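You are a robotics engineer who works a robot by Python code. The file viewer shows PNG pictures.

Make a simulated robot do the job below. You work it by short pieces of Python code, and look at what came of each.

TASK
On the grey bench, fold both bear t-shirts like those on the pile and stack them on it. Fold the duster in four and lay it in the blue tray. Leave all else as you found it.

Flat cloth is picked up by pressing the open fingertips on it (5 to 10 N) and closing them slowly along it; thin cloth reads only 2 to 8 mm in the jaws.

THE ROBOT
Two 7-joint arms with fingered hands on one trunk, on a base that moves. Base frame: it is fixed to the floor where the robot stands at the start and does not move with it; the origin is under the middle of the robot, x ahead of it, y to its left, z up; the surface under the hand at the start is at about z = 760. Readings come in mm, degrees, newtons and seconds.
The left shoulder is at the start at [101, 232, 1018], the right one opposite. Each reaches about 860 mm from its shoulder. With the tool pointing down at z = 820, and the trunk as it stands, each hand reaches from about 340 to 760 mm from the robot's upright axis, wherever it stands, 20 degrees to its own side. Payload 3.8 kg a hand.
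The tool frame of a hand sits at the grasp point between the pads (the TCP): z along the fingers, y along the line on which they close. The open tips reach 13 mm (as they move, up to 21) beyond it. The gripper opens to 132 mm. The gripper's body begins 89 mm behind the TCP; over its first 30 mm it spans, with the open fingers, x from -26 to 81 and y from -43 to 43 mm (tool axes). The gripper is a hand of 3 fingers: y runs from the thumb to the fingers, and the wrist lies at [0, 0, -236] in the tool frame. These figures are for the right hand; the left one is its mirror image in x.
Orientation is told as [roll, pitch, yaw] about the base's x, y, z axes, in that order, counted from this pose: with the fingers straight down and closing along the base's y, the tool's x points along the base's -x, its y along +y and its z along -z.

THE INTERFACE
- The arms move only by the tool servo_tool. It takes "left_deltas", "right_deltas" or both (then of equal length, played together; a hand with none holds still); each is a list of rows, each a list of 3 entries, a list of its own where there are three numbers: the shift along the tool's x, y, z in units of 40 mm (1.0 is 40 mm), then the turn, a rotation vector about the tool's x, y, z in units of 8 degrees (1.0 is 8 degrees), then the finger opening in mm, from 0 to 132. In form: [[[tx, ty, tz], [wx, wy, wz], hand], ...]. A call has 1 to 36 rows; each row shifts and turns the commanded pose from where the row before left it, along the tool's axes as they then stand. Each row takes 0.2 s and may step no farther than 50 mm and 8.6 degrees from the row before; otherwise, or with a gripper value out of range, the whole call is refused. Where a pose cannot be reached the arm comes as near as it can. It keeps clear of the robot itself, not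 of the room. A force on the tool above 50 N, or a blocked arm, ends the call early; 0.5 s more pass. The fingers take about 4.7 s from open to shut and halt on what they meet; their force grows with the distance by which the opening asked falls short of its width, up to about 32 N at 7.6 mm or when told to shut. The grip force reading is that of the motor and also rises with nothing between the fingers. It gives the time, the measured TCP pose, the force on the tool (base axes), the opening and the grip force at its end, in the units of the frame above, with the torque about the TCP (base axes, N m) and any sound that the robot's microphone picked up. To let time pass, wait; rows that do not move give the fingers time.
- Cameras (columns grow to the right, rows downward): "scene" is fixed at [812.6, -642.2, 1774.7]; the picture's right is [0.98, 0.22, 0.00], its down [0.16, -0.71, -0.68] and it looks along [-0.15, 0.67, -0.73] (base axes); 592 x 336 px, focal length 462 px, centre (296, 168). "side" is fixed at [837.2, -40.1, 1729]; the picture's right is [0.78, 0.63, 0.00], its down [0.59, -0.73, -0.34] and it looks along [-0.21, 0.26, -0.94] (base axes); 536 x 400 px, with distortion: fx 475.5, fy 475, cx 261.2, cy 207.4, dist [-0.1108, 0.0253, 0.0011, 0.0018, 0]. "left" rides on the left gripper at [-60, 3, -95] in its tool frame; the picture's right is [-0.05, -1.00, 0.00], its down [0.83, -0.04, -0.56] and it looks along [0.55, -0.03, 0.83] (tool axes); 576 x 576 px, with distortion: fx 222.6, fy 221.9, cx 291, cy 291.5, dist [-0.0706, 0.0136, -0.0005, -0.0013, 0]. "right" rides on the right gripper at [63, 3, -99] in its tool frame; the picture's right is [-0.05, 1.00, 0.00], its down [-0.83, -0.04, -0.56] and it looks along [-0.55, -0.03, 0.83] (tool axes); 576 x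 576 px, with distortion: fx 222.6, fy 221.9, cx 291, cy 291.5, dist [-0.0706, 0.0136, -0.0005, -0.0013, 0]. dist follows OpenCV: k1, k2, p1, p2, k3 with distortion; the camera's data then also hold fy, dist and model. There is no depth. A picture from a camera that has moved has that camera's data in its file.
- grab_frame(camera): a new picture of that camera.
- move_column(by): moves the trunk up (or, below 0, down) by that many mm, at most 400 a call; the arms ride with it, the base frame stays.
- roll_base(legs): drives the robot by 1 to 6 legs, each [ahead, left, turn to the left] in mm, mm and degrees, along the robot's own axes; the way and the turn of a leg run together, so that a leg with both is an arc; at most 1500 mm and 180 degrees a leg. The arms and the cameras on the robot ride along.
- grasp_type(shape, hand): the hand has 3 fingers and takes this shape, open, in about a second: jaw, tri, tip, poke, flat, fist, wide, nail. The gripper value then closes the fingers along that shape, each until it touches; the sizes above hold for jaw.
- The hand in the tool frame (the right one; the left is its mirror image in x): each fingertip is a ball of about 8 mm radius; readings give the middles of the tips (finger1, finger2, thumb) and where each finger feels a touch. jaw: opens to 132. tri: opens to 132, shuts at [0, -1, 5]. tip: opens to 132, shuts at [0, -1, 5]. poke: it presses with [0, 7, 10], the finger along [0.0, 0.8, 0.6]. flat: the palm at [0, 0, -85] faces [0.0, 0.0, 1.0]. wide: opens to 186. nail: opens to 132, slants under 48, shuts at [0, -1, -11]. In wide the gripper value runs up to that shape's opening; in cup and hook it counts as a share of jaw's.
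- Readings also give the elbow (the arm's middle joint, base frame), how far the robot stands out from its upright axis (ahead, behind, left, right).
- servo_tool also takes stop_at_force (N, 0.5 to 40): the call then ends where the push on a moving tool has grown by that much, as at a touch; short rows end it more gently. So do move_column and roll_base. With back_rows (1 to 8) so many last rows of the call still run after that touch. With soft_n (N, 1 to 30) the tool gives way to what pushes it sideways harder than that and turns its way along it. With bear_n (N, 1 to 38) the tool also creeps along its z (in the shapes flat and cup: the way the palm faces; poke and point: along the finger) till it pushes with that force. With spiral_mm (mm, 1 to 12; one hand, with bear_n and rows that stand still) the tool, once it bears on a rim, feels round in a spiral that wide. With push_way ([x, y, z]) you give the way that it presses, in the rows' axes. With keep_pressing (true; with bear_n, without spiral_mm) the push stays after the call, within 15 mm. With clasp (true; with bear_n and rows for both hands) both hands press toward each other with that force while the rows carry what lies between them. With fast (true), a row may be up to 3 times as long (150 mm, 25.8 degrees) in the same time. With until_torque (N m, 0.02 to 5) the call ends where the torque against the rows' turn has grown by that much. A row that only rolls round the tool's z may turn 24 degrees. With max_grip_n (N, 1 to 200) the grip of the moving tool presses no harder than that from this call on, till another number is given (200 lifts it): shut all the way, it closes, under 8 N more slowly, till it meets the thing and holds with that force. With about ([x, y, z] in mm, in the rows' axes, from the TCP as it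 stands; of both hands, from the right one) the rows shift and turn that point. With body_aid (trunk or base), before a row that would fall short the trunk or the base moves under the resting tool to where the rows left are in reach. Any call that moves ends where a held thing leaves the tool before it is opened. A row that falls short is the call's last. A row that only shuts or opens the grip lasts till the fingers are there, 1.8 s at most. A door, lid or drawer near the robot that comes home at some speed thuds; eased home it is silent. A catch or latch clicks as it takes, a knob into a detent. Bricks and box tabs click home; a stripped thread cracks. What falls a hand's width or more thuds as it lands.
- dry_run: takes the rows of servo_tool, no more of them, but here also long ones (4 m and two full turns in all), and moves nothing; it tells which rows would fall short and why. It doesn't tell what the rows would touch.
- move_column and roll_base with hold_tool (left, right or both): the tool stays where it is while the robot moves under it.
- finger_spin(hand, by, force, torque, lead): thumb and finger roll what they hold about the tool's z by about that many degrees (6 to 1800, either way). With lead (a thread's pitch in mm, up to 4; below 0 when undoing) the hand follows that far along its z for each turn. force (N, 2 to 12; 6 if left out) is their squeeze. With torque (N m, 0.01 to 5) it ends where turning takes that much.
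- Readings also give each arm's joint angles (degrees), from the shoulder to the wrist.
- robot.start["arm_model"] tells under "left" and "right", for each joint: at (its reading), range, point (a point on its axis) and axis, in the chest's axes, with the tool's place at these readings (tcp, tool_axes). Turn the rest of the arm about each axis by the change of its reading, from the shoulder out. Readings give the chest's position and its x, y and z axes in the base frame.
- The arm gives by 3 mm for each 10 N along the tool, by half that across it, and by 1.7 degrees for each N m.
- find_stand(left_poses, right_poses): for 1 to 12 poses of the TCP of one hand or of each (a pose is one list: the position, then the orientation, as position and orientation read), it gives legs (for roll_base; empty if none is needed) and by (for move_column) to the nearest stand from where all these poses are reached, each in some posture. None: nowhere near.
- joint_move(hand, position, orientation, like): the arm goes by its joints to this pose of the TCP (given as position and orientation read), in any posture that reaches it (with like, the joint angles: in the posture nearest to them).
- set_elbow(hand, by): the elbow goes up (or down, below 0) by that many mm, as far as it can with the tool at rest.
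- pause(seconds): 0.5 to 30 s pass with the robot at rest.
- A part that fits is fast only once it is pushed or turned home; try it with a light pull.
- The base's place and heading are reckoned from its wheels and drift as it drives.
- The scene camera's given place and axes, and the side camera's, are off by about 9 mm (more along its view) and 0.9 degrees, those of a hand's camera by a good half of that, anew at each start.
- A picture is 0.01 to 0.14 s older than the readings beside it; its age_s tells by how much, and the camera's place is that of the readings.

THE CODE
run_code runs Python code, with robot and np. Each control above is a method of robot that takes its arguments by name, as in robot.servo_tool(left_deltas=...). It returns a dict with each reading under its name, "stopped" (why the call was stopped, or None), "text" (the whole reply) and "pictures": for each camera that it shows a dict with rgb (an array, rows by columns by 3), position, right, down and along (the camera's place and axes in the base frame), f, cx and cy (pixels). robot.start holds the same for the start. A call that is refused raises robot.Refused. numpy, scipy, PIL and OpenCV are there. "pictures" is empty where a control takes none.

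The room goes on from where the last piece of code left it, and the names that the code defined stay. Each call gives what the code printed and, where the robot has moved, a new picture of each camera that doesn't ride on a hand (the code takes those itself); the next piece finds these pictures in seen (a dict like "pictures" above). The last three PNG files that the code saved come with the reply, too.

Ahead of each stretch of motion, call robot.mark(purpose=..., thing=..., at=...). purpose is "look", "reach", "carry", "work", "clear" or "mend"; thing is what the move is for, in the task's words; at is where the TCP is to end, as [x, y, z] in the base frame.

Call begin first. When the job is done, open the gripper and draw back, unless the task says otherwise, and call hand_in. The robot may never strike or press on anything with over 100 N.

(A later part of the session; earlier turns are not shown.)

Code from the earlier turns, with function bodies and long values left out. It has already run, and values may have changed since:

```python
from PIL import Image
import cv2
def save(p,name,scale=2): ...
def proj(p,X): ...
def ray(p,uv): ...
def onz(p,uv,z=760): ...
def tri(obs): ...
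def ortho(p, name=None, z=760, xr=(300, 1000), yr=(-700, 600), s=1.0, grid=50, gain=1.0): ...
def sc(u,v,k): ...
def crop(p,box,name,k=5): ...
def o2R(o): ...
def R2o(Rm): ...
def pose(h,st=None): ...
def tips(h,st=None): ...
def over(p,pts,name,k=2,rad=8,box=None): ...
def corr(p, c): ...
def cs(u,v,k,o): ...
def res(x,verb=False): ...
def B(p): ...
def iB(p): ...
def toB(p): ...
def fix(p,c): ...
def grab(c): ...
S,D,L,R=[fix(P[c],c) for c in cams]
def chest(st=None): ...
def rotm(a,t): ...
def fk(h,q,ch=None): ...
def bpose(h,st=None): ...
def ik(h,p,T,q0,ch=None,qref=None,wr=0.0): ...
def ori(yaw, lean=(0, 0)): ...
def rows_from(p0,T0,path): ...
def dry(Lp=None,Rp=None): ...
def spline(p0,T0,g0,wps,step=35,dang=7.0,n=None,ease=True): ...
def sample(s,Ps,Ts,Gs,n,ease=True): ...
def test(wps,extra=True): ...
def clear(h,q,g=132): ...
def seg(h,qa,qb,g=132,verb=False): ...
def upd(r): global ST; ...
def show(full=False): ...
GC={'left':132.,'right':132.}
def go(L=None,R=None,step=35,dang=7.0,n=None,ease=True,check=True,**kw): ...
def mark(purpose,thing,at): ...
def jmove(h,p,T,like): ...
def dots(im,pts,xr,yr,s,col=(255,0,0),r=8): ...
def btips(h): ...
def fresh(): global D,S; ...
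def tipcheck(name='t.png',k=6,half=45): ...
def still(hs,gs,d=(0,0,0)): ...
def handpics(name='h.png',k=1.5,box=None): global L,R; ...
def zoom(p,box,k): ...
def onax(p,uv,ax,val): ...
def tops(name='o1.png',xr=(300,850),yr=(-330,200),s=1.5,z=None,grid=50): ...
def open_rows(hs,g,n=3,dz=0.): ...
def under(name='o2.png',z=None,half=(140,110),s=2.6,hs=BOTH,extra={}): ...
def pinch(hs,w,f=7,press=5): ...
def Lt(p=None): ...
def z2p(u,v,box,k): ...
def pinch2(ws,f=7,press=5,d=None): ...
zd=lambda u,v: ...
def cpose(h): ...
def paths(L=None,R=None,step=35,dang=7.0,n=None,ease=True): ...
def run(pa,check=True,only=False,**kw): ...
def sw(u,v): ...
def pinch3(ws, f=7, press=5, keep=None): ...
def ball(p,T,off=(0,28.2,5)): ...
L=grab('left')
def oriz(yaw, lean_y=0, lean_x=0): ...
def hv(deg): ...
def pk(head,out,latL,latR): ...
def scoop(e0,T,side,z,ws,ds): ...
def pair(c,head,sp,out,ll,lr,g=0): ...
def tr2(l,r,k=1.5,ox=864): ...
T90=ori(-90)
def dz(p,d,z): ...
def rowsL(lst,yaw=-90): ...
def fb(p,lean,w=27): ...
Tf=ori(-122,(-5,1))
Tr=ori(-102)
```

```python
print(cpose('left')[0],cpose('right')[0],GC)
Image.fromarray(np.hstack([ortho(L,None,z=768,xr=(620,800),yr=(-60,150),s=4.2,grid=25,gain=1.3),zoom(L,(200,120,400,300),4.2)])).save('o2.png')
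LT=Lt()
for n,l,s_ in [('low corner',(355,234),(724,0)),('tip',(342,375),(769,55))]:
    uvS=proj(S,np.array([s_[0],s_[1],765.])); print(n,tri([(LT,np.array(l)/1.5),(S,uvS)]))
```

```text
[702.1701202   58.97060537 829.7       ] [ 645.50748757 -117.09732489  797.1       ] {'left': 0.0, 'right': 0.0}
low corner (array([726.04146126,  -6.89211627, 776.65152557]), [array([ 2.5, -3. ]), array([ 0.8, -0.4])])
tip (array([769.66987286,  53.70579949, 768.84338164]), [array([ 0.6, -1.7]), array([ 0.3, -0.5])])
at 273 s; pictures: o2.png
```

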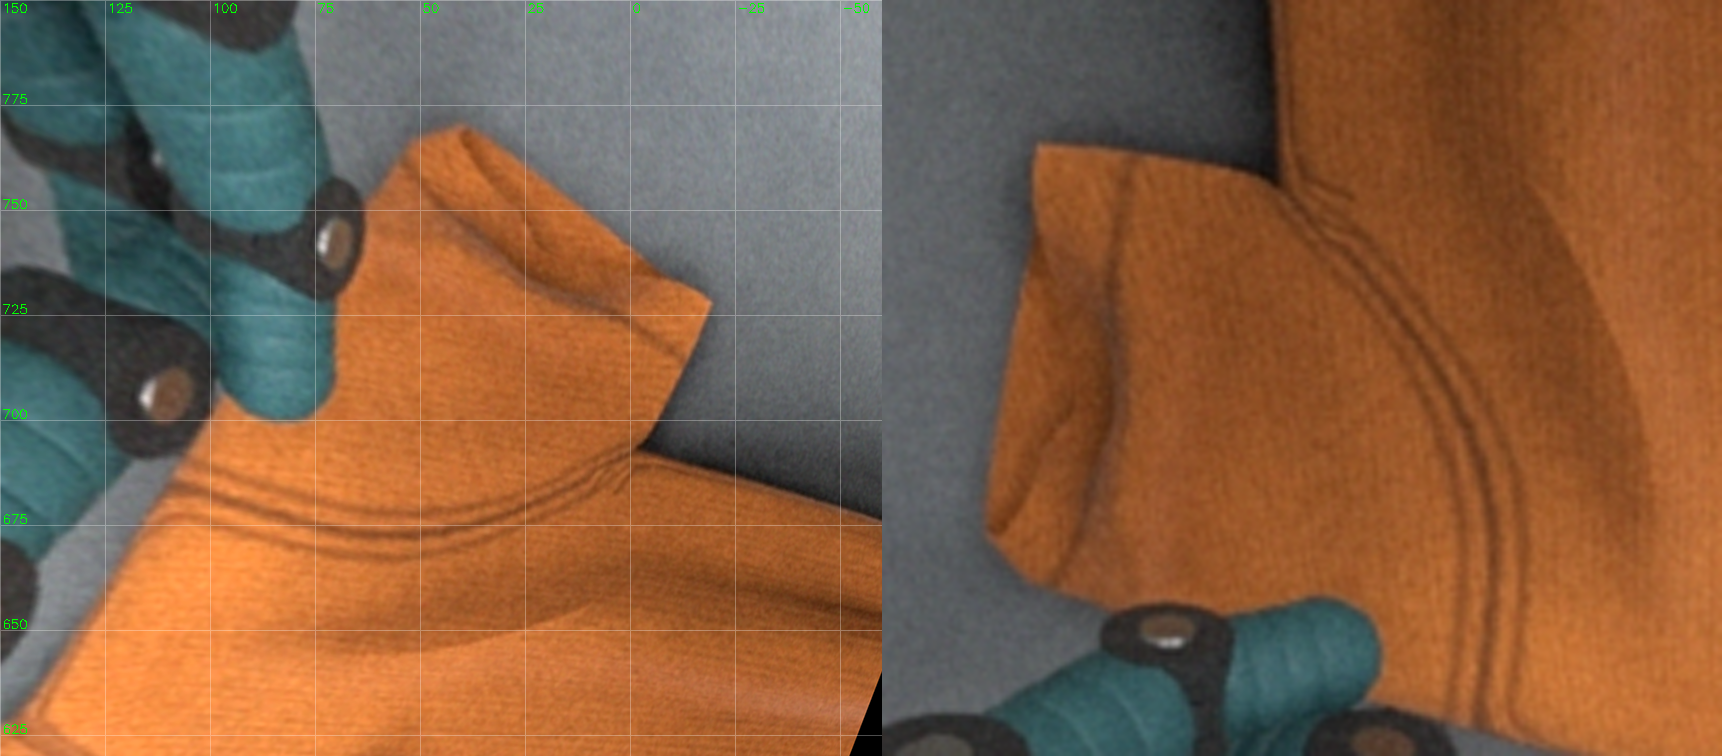

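```python
mark('mend','orange bear t-shirt',(730,43,776))
Tf=ori(-124,(-3,0.5))
go(L=[(np.array([722,48,818.]),ori(-120,(-5,0.5)),24),(np.array([729,44,802.]),Tf,34),(np.array([730,43,785.]),Tf,34)],step=10,n=8)
pinch3({'left':34},f=8,press=5,keep={'left':-hv(-34)*0.6})
show(); handpics('h.png',1.5); fresh()
```

```text
left [725.   46.1 772.8] yaw -124.0 lean [-3.6  0.9] open 9.8 gf 32.6 F [ 4.  -2.   8.4] q [123.  35. -90.  38. 102. -81.   2.] el [ 452.  198. 1029.]
right [ 645.6 -117.2  796.9] yaw -97.4 lean [-1.9 -0.1] open 5.6 gf 32.5 F [0.2 0.1 0. ] q [ 136.   32. -111.   54.  122.  -74.   44.] el [ 387. -268. 1092.]
stopped None t 277.7 chest [54.0, -0.3, 1007.5]
at 278 s; pictures: scene, side, h.png
```

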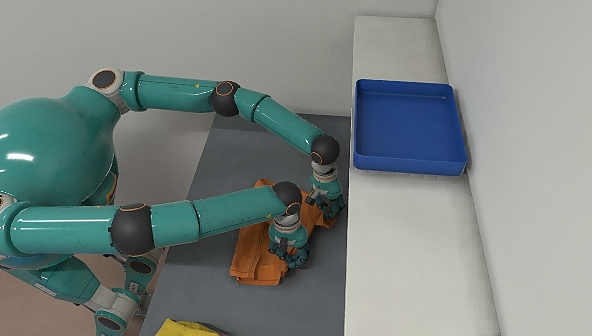

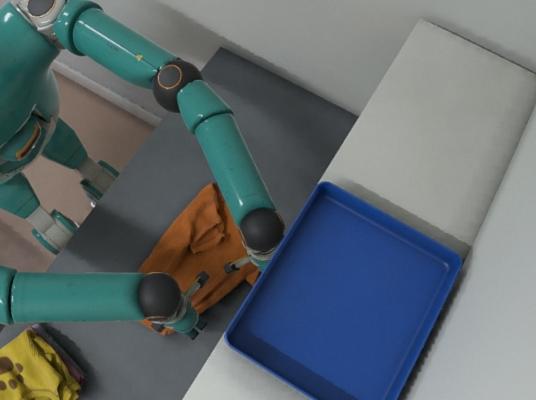

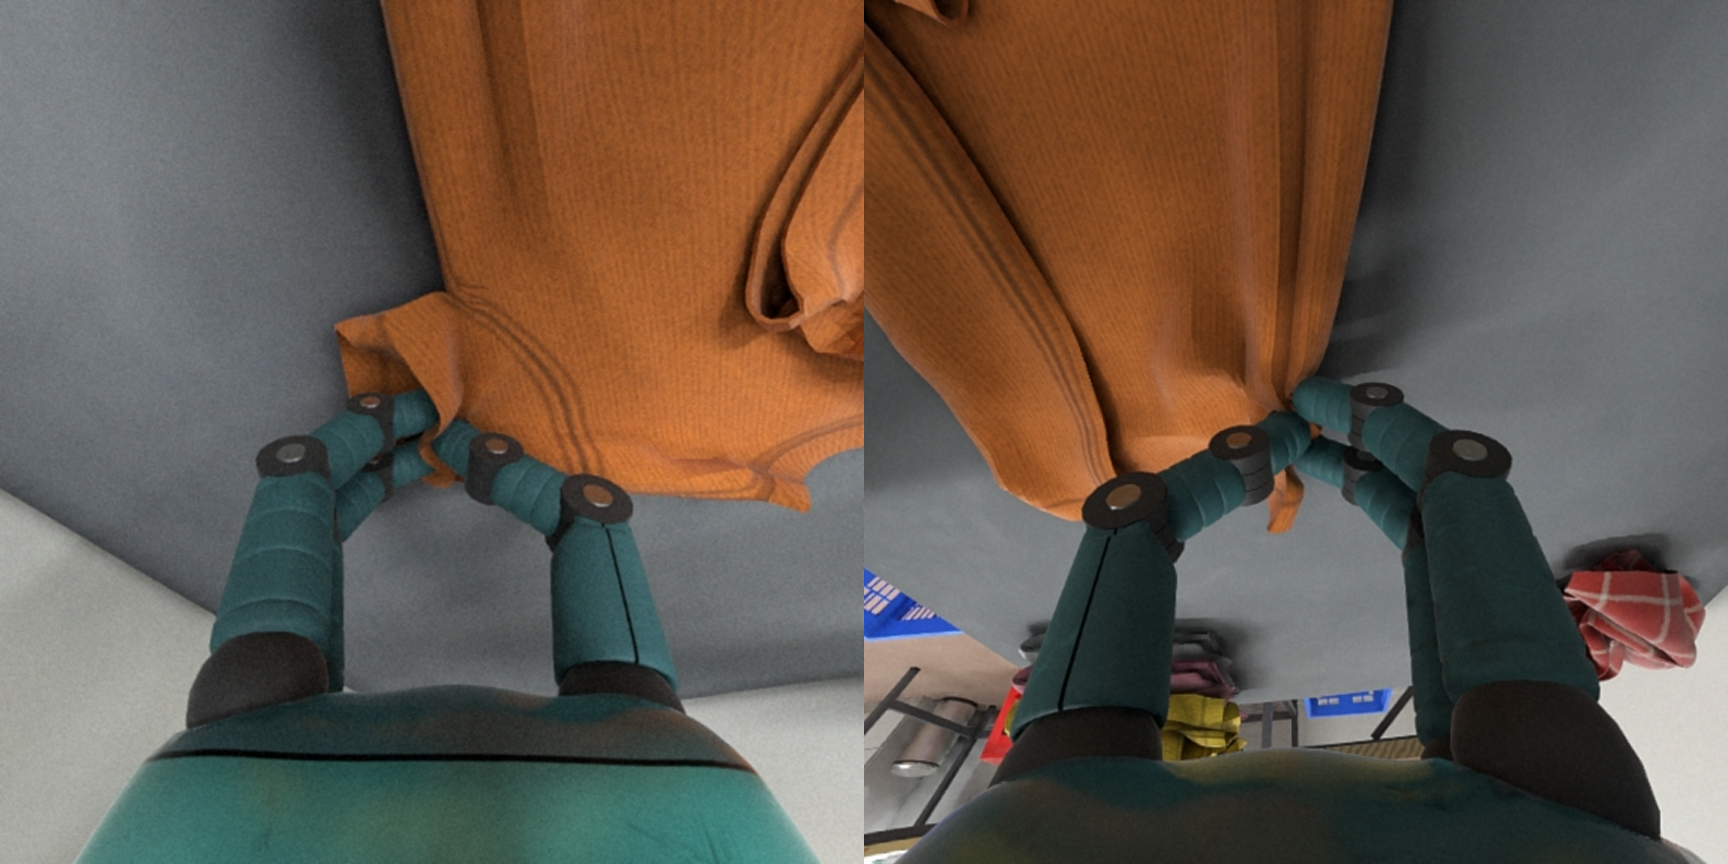

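```python
mark('work','orange bear t-shirt',(590,50,805))
go(L=[(np.array([714,47,803.]),ori(-119,(-6,1)),0),(np.array([684,48,830.]),ori(-106,(-9,0)),0),(np.array([648,49,839.]),ori(-90,(-12,0)),0),(np.array([615,50,832.]),ori(-76,(-16,-3)),0),(np.array([588,51,815.]),ori(-66,(-20,-6)),0)],
   R=[(np.array([644,-117,797.]),ori(-97,(-2,0)),0),(np.array([640,-118,798.]),ori(-95,(-5,0)),0),(np.array([634,-118,798.]),ori(-92,(-9,0)),0),(np.array([627,-119,796.]),ori(-89,(-14,0)),0),(np.array([620,-119,792.]),ori(-86,(-19,0)),0)],step=14)
show(); handpics('h.png',1.5); fresh(); tops('o1.png',xr=(400,820),yr=(-230,230),s=2.1)
```

```text
left [588.3  52.3 814. ] yaw -65.8 lean [-19.   -6.2] open 8.3 gf 31.5 F [-0.2  0.1  0.4] q [135.  57. -99. 104.  85. -77. 108.] el [ 427.  304. 1111.]
right [ 620.3 -118.5  791.7] yaw -85.7 lean [-18.9  -0. ] open 5.5 gf 32.1 F [ 0.7 -0.5  0. ] q [ 145.   43. -119.   88.  102.  -51.   60.] el [ 361. -317. 1145.]
stopped None t 281.3 chest [54.2, -0.0, 1007.7]
at 282 s; pictures: scene, side, h.png, o1.png
```

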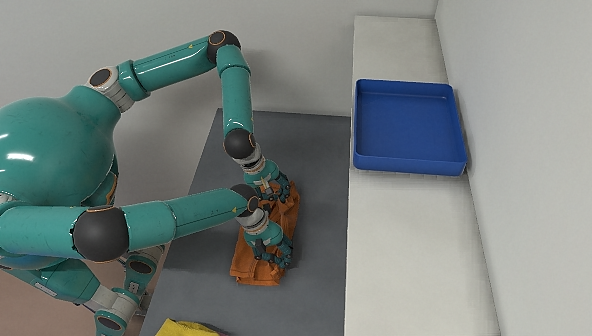

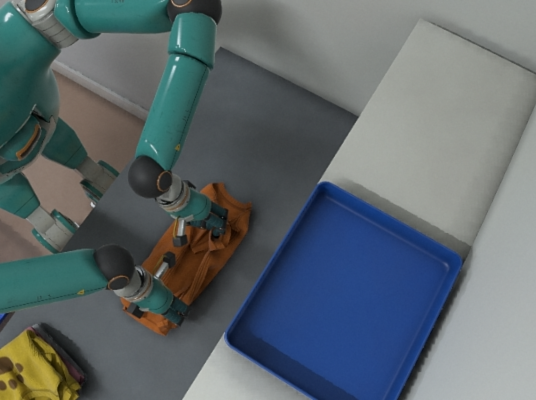

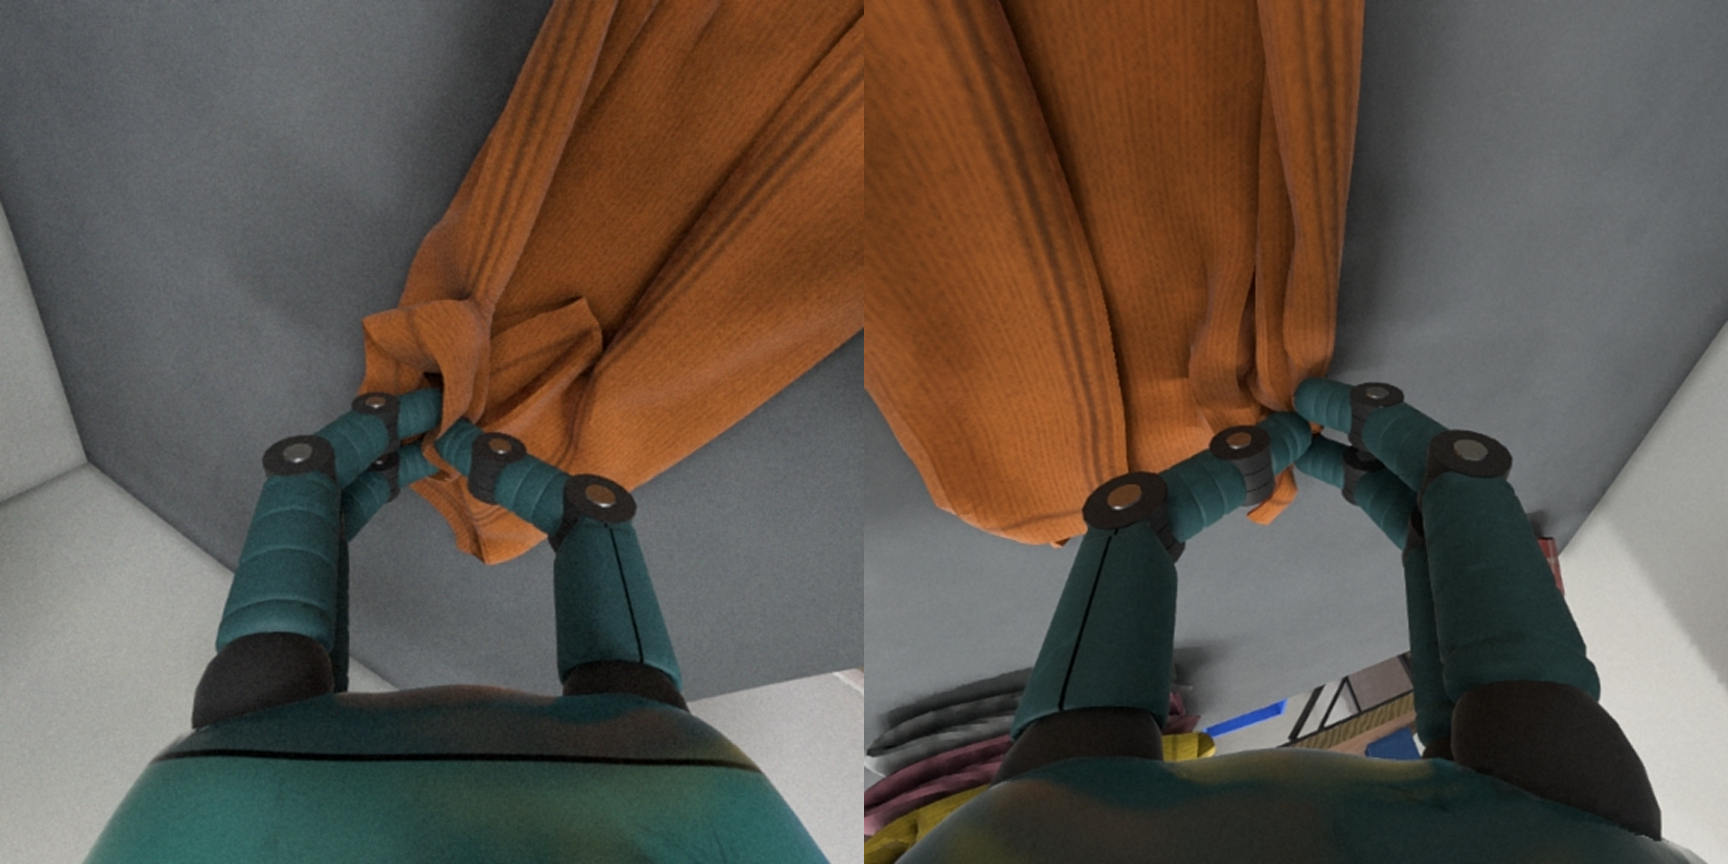

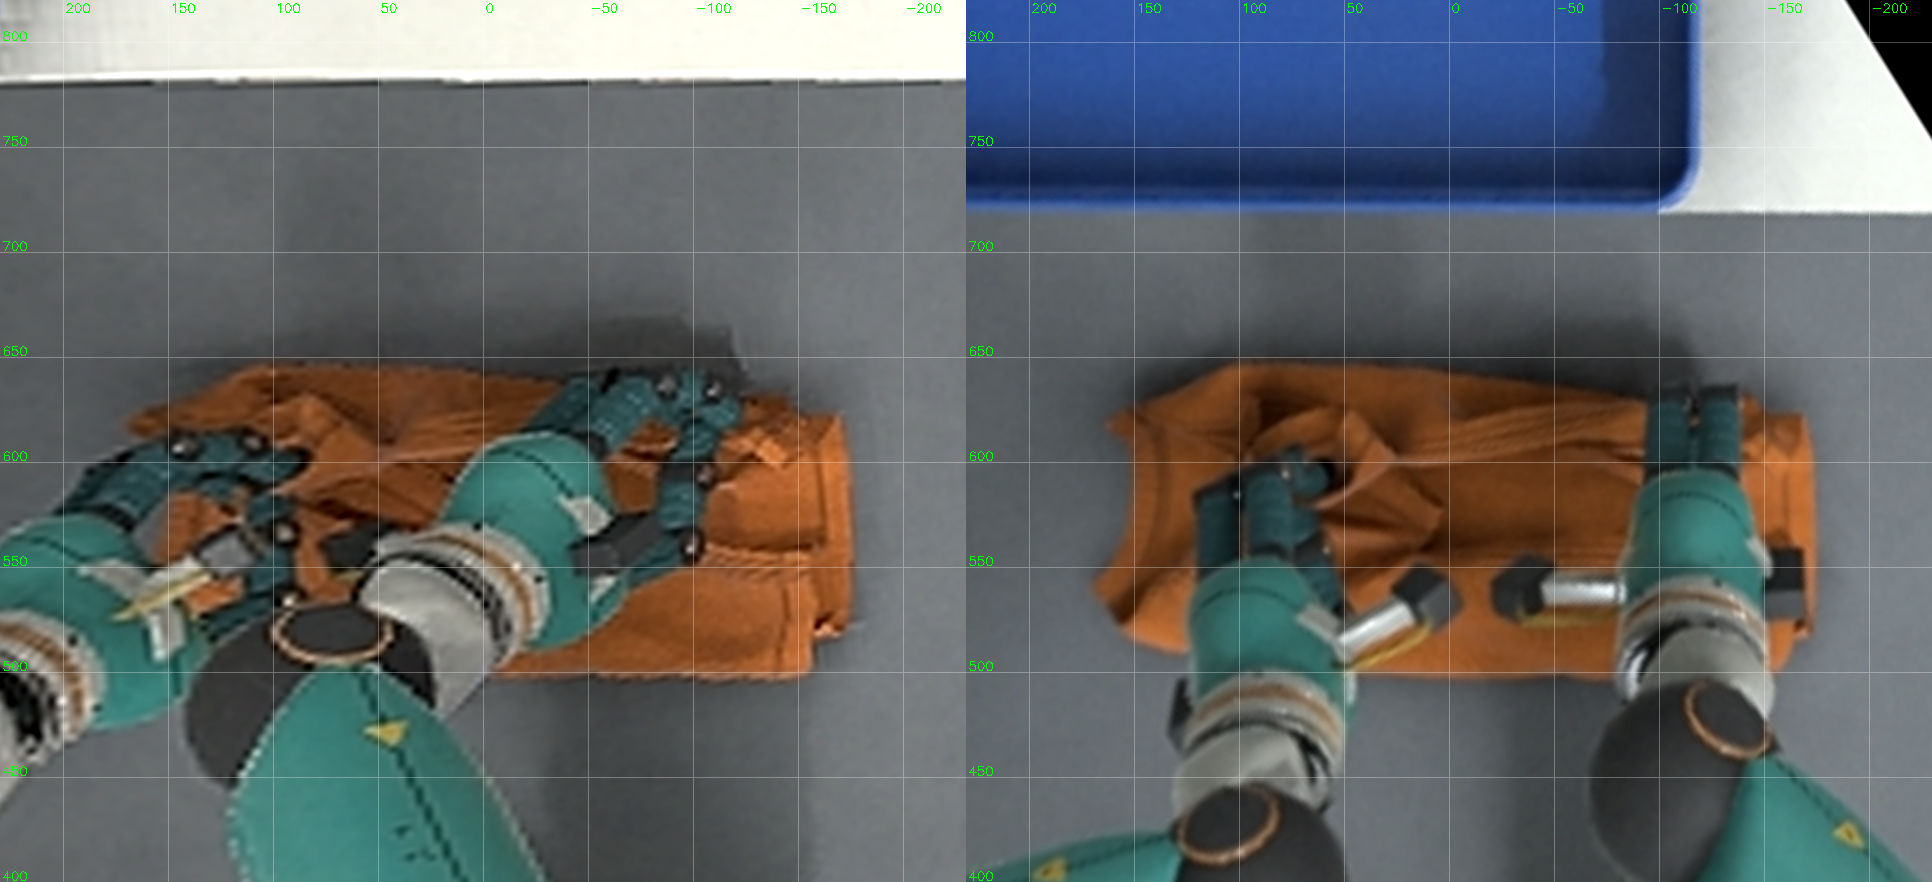

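```python
mark('clear','orange bear t-shirt',(610,-119,830))
def rws(lst): return [(np.array(x[:3],float),ori(x[3],x[4]),x[5]) for x in lst]
PL=rws([(584,52,810,-65,(-25,-7),0),(580,52,806,-64,(-31,-8),0),(577,52,803,-63,(-37,-9),0),(574,52,803,-63,(-41,-10),0),(572,51,805,-63,(-41,-10),14),(569,50,807,-63,(-38,-9),20),(564,48,809,-64,(-33,-8),24),(557,46,812,-66,(-27,-6),25),(550,45,822,-69,(-21,-4),26),(550,50,838,-73,(-15,-2),27),(558,62,852,-78,(-10,0),28)])
PR=rws([(622,-119,789,-86,(-18,0),0),(625,-119,786,-86,(-16,0),0),(628,-119,783,-86,(-14,0),0),(630,-119,781,-86,(-12,0),0),(634,-119,781,-86,(-10,0),14),(637,-119,781,-86,(-8,0),20),(640,-119,782,-86,(-6,0),26),(642,-119,786,-86,(-5,0),30),(642,-119,800,-87,(-4,0),30),(640,-119,818,-88,(-3,0),30),(636,-119,834,-89,(-2,0),30)])
run({'left':PL,'right':PR})
show(); handpics('h.png',1.5); fresh(); tops('o1.png',xr=(440,720),yr=(-230,230),s=2.1)
```

```text
left [558.   61.6 851.1] yaw -78.0 lean [-10.3   0. ] open 26.8 gf 0.1 F [0.  0.2 0.2] q [137.  64. -95. 105.  98. -78.  88.] el [ 410.  338. 1126.]
right [ 635.4 -119.9  834.5] yaw -89.2 lean [-2.   0.2] open 29.2 gf 0.0 F [ 0.4 -0.5  0.2] q [ 140.   35. -110.   58.  122.  -76.   37.] el [ 378. -278. 1117.]
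stopped None t 284.8 chest [54.0, -0.1, 1008.3]
at 285 s; pictures: scene, side, h.png, o1.png
```

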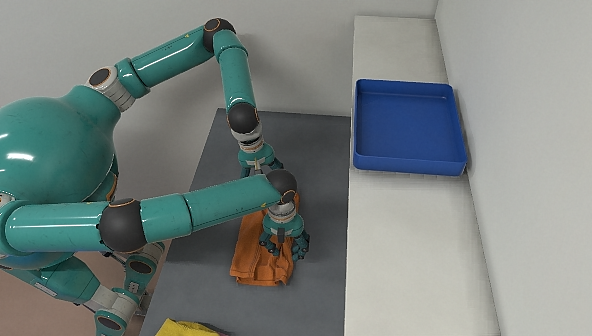

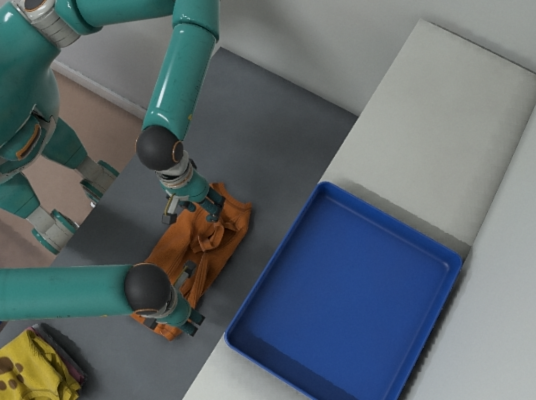

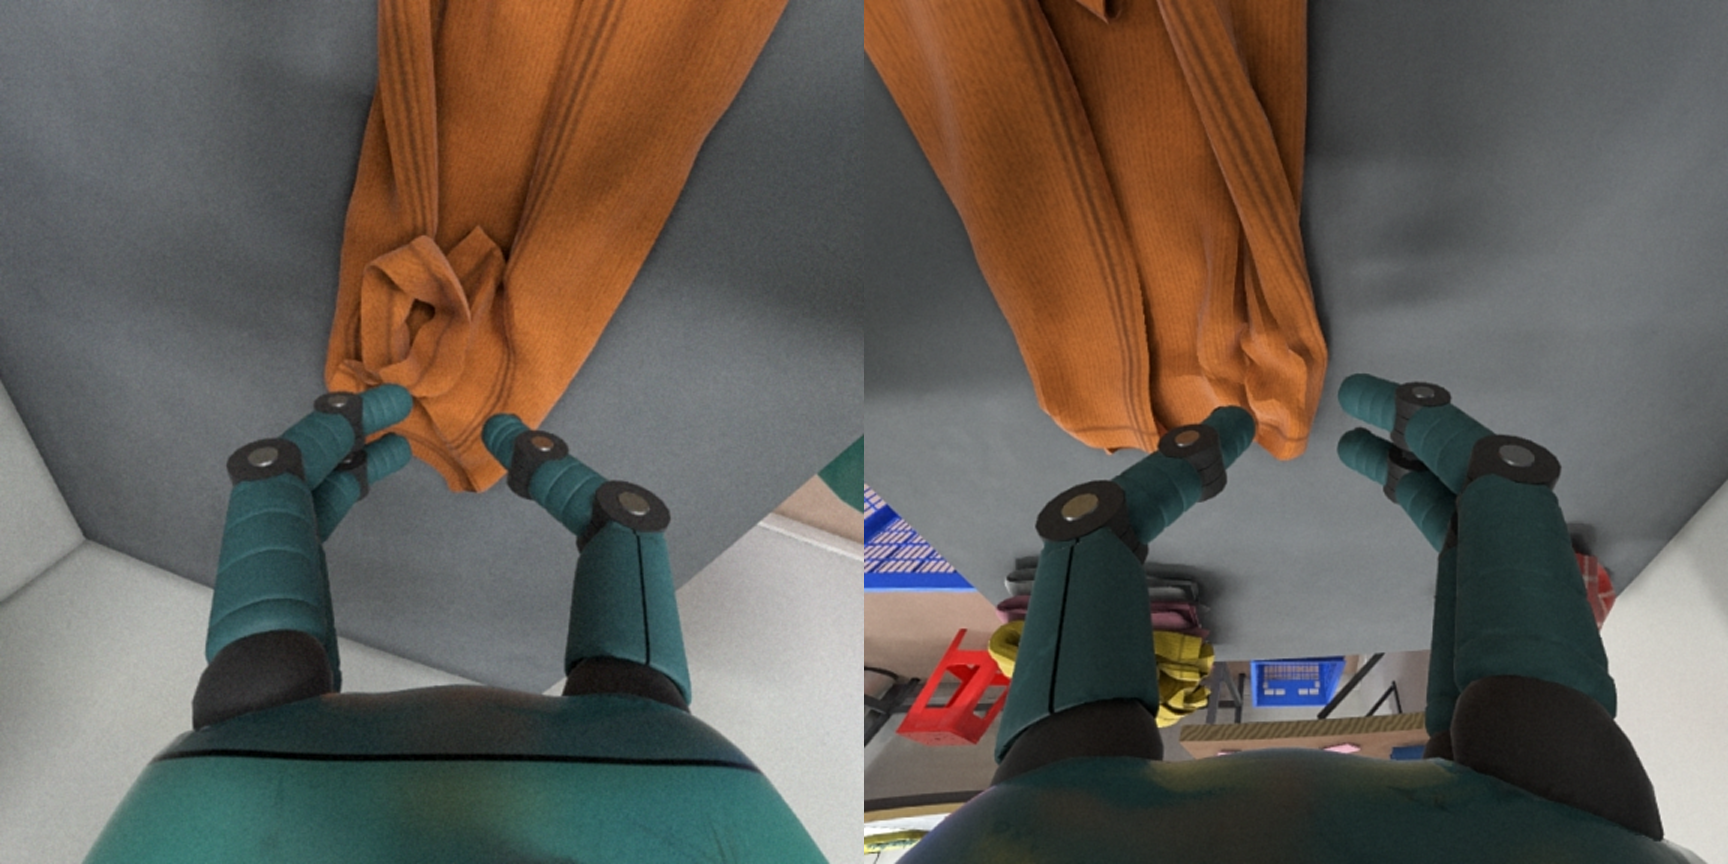

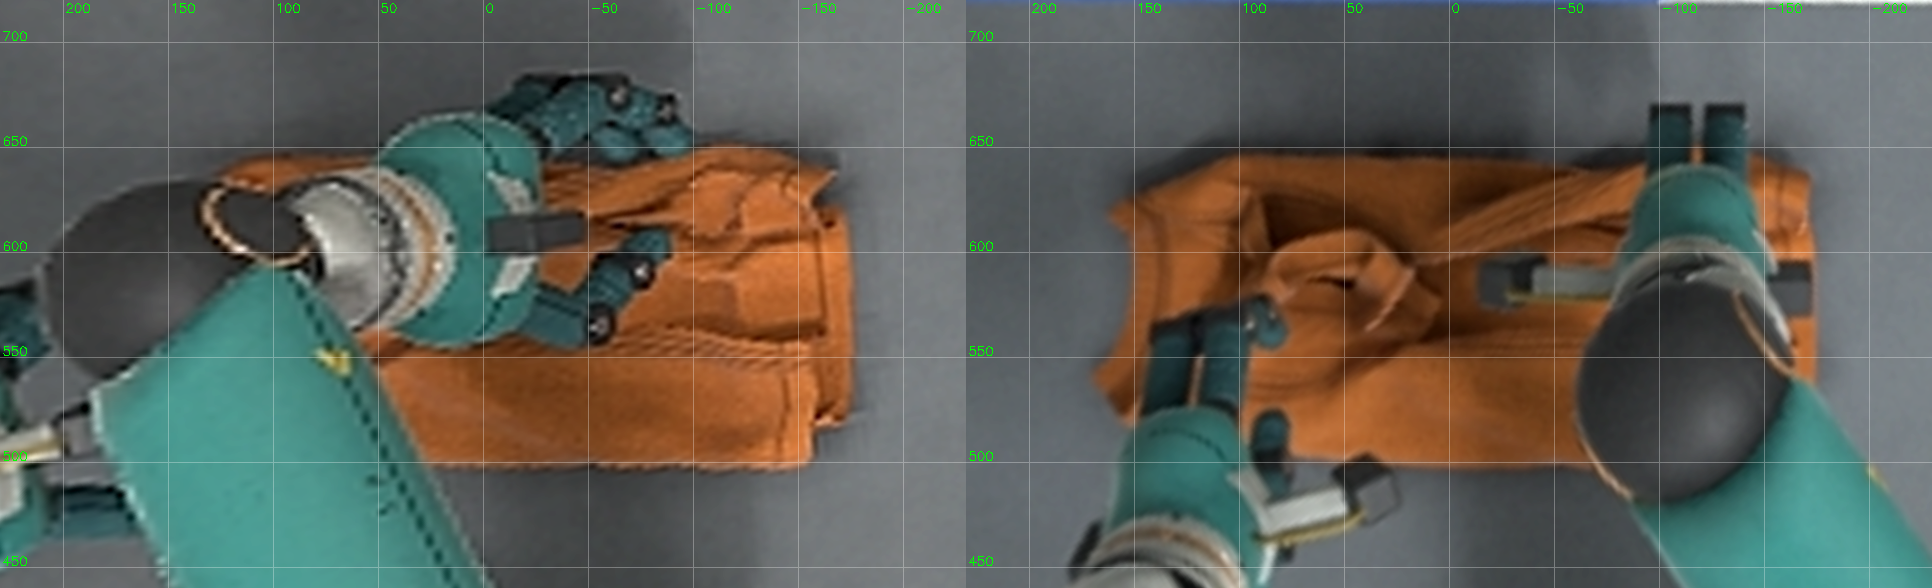

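```python
bl=(200,130,370,310); bd=(180,190,260,275)
Image.fromarray(np.hstack([np.clip(zoom(L,bl,5)*1.25,0,255).astype(np.uint8),np.clip(cv2.resize(zoom(D,bd,10.6),(848,900))*1.5,0,255).astype(np.uint8)])).save('z.png')
LT=Lt()
Image.fromarray(np.hstack([ortho(LT,None,z=800,xr=(490,670),yr=(-40,170),s=4.2,grid=25,gain=1.3),ortho(D,None,z=800,xr=(490,670),yr=(-40,170),s=4.2,grid=25,gain=1.5)])).save('o2.png')
print(L['position'])
```

```text
[561.0070134   -8.02005839 960.5615519 ]
at 285 s; pictures: z.png, o2.png
```

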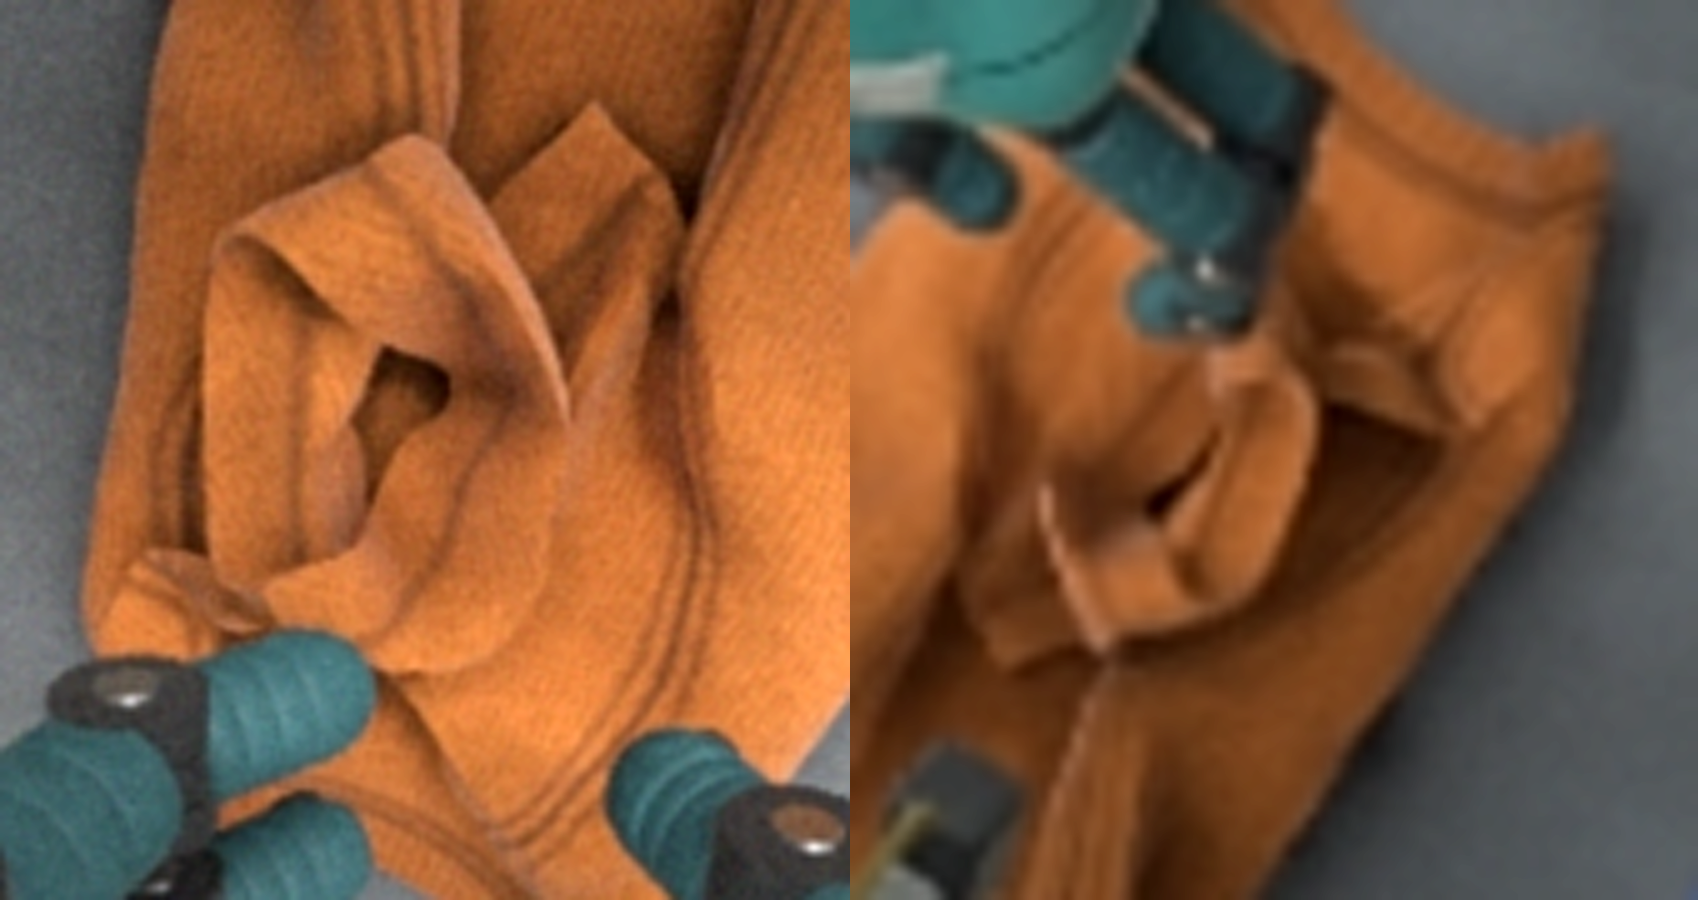

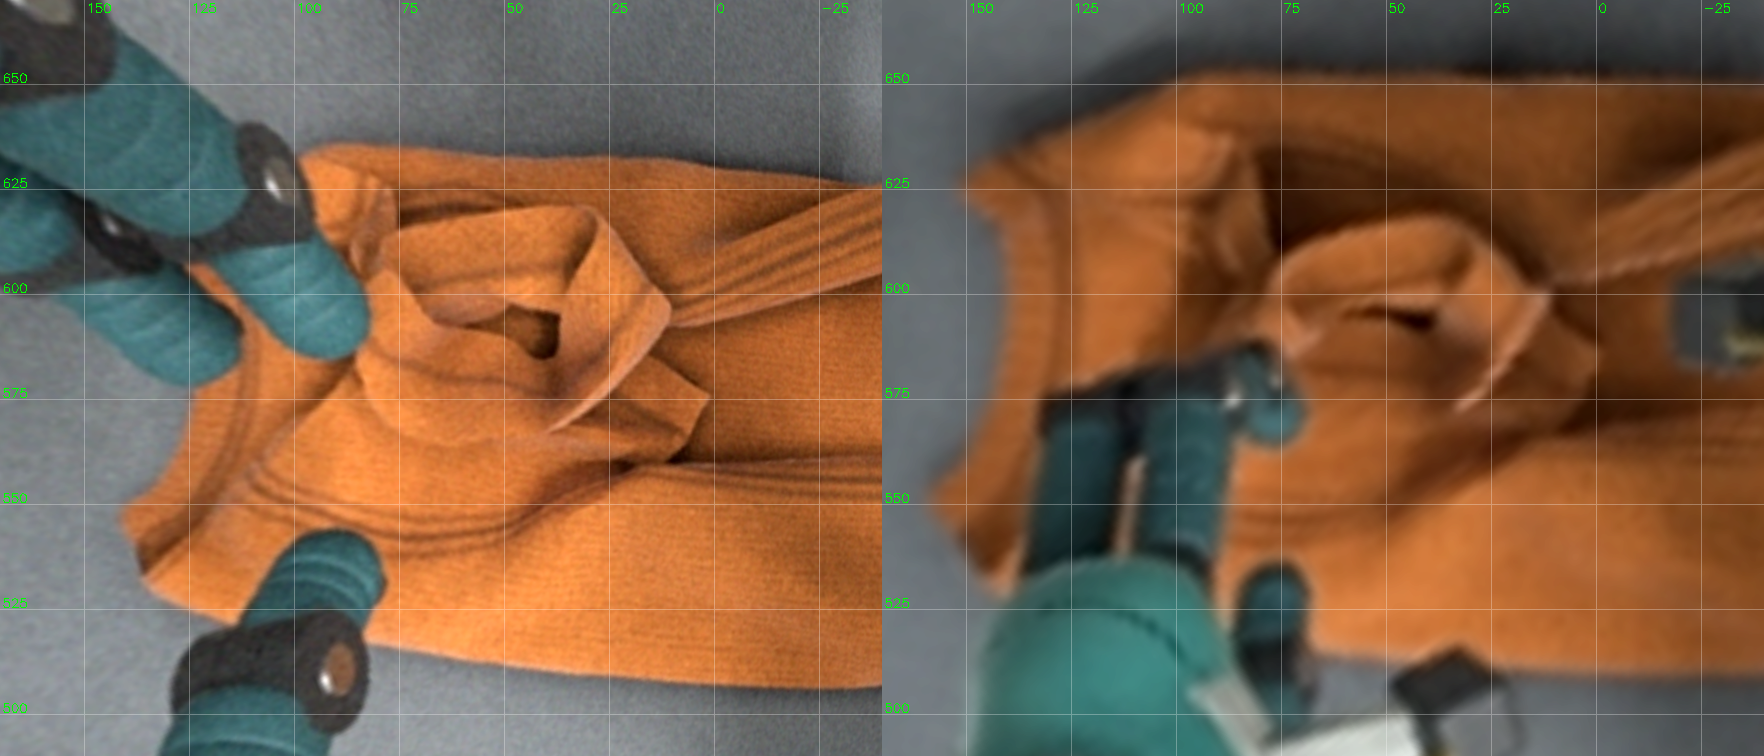

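```python
mark('work','orange bear t-shirt',(535,32,808))
def fb(p,lean,w=27,yaw=-84):
    T=ori(yaw,(lean,0)); return (ball(p,T,(0,w/2+8,5)),T,w)
TRh=ori(0,(-16,-12))
go(L=[fb((615,48,838),6),fb((636,40,818),18),fb((634,39,799),21)],R=[(np.array([590,-140,842.]),ori(-58,(-6,-4)),32),(np.array([545,-150,838.]),ori(-24,(-12,-9)),34),(np.array([517,-148,822.]),TRh,34)],step=22)
PL=[fb((626,39,798),21),fb((616,38,799),20),fb((605,37,800.5),19),fb((594,36,802),18),fb((583,35,802),17),fb((572,34,802),16)]
run({'left':PL})
show(); handpics('h.png',1.5); fresh(); tops('o1.png',xr=(440,720),yr=(-230,230),s=2.1)
```

```text
left [553.3  31.1 813.2] yaw -83.6 lean [16.3  0. ] open 26.8 gf 0.1 F [0.1 0.4 0.3] q [128.  50. -91.  76. 118. -91.  64.] el [ 443.  270. 1073.]
right [ 517.7 -147.7  821.9] yaw 1.8 lean [-16.2 -11.9] open 32.3 gf 0.0 F [ 0.5 -0.3  0.1] q [ 141.   67. -106.  115.   95.  -53.  -20.] el [ 302. -438. 1135.]
stopped None t 290.1 chest [54.3, -0.0, 1006.8]
at 290 s; pictures: scene, side, h.png, o1.png
```

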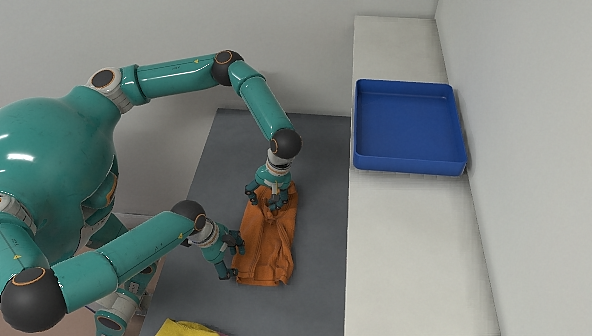

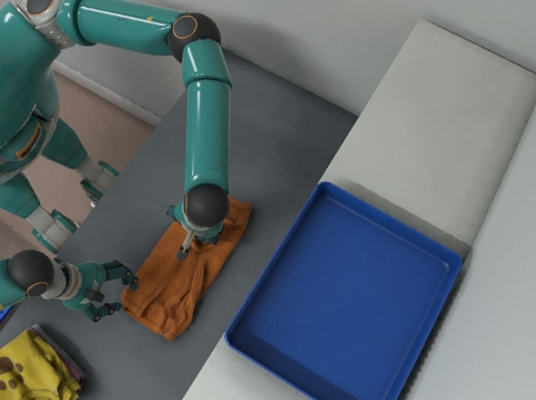

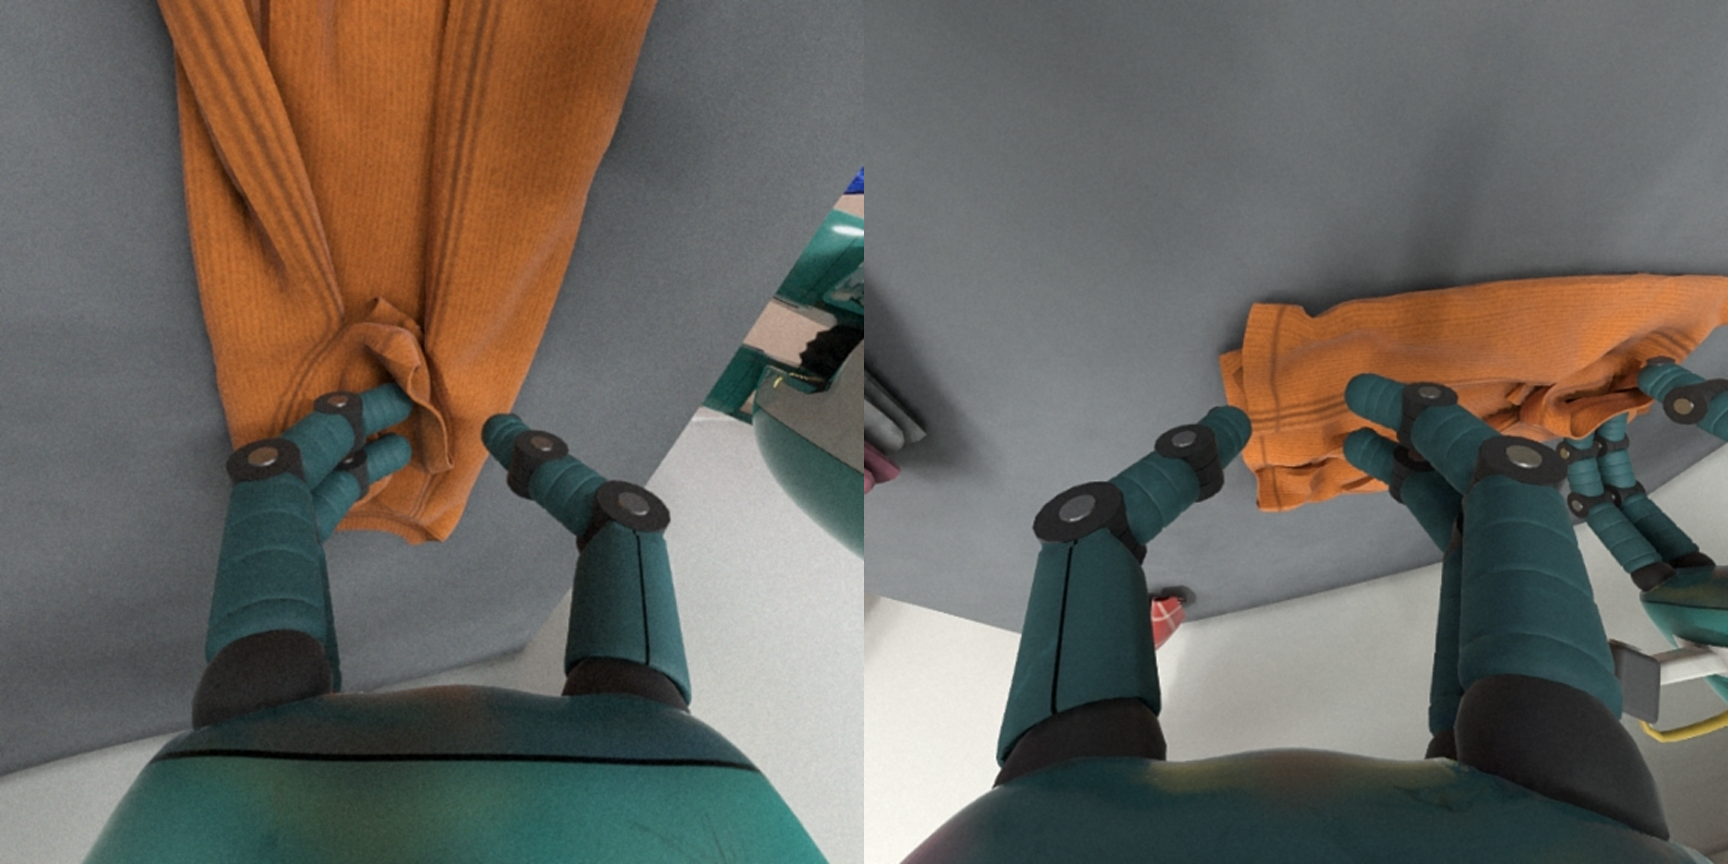

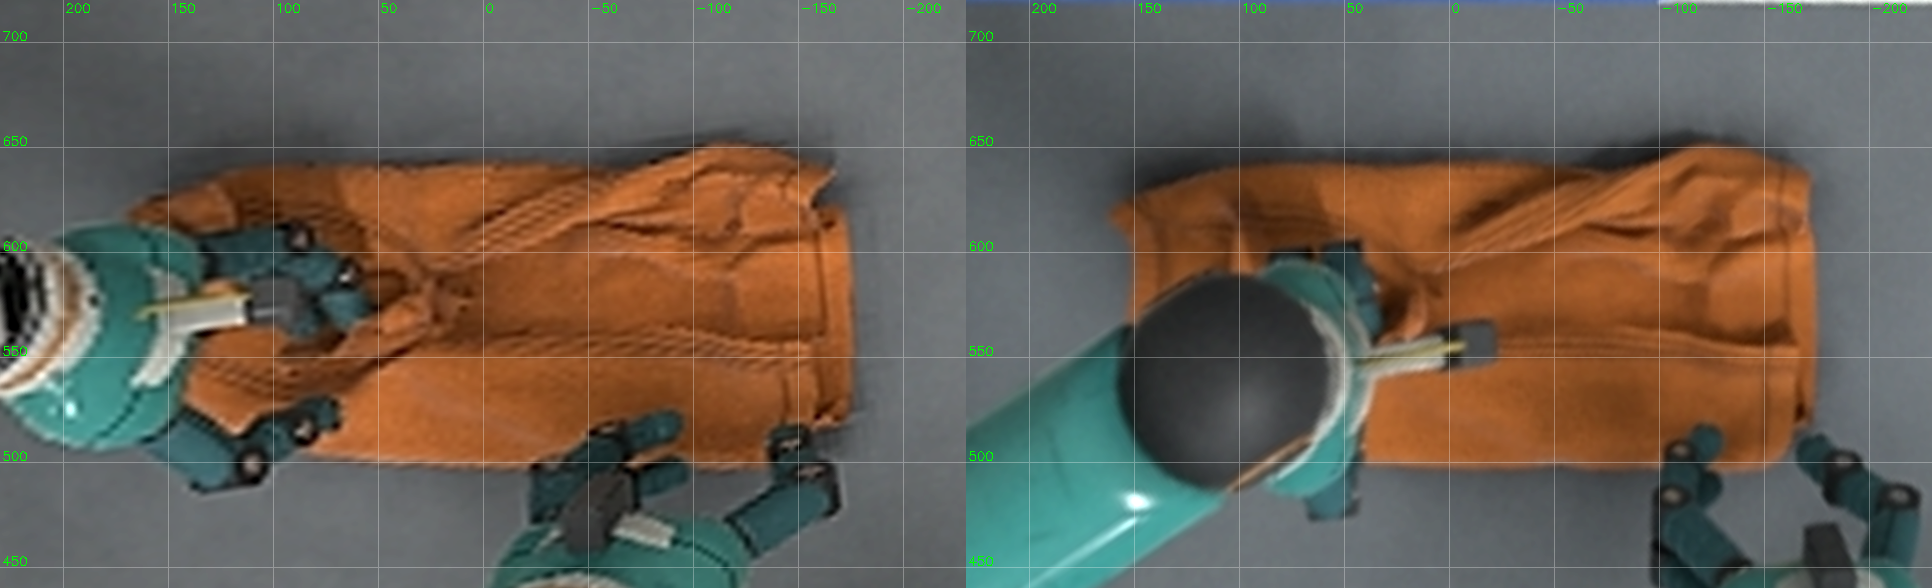

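```python
run({'left':[fb((567,34,796),14),fb((564,34,788),12),fb((563,34,782),10),fb((563,34,781),10),fb((563,34,790),10),fb((564,32,810),8)]})
mark('reach','orange bear t-shirt',(602,-157,800))
TLh=ori(-180,(1,4))
go(L=[(np.array([562,0,845.]),ori(-110,(3,3)),29),(np.array([595,-95,850.]),ori(-158,(2,5)),32),(np.array([602,-155,822.]),TLh,34)],step=30)
show(); handpics('h.png',1.5); fresh(); tops('o1.png',xr=(440,720),yr=(-230,230),s=2.1); under('o2.png',z=773,half=(90,90),s=4)
```

```text
left [ 602.1 -156.   821.6] yaw -179.9 lean [1.  3.7] open 32.3 gf 0.2 F [-0.3  0.3  0.2] q [130.  18. -83.  42. 103. -87. -31.] el [ 427.   98. 1052.]
right [ 517.7 -147.5  822. ] yaw 1.8 lean [-16.2 -11.9] open 32.3 gf 0.1 F [ 0.5 -0.5 -0.1] q [ 141.   67. -106.  115.   95.  -53.  -20.] el [ 303. -437. 1136.]
stopped None t 295.2 chest [54.2, 0.1, 1007.2]
at 295 s; pictures: scene, side, h.png, o1.png, o2.png
```

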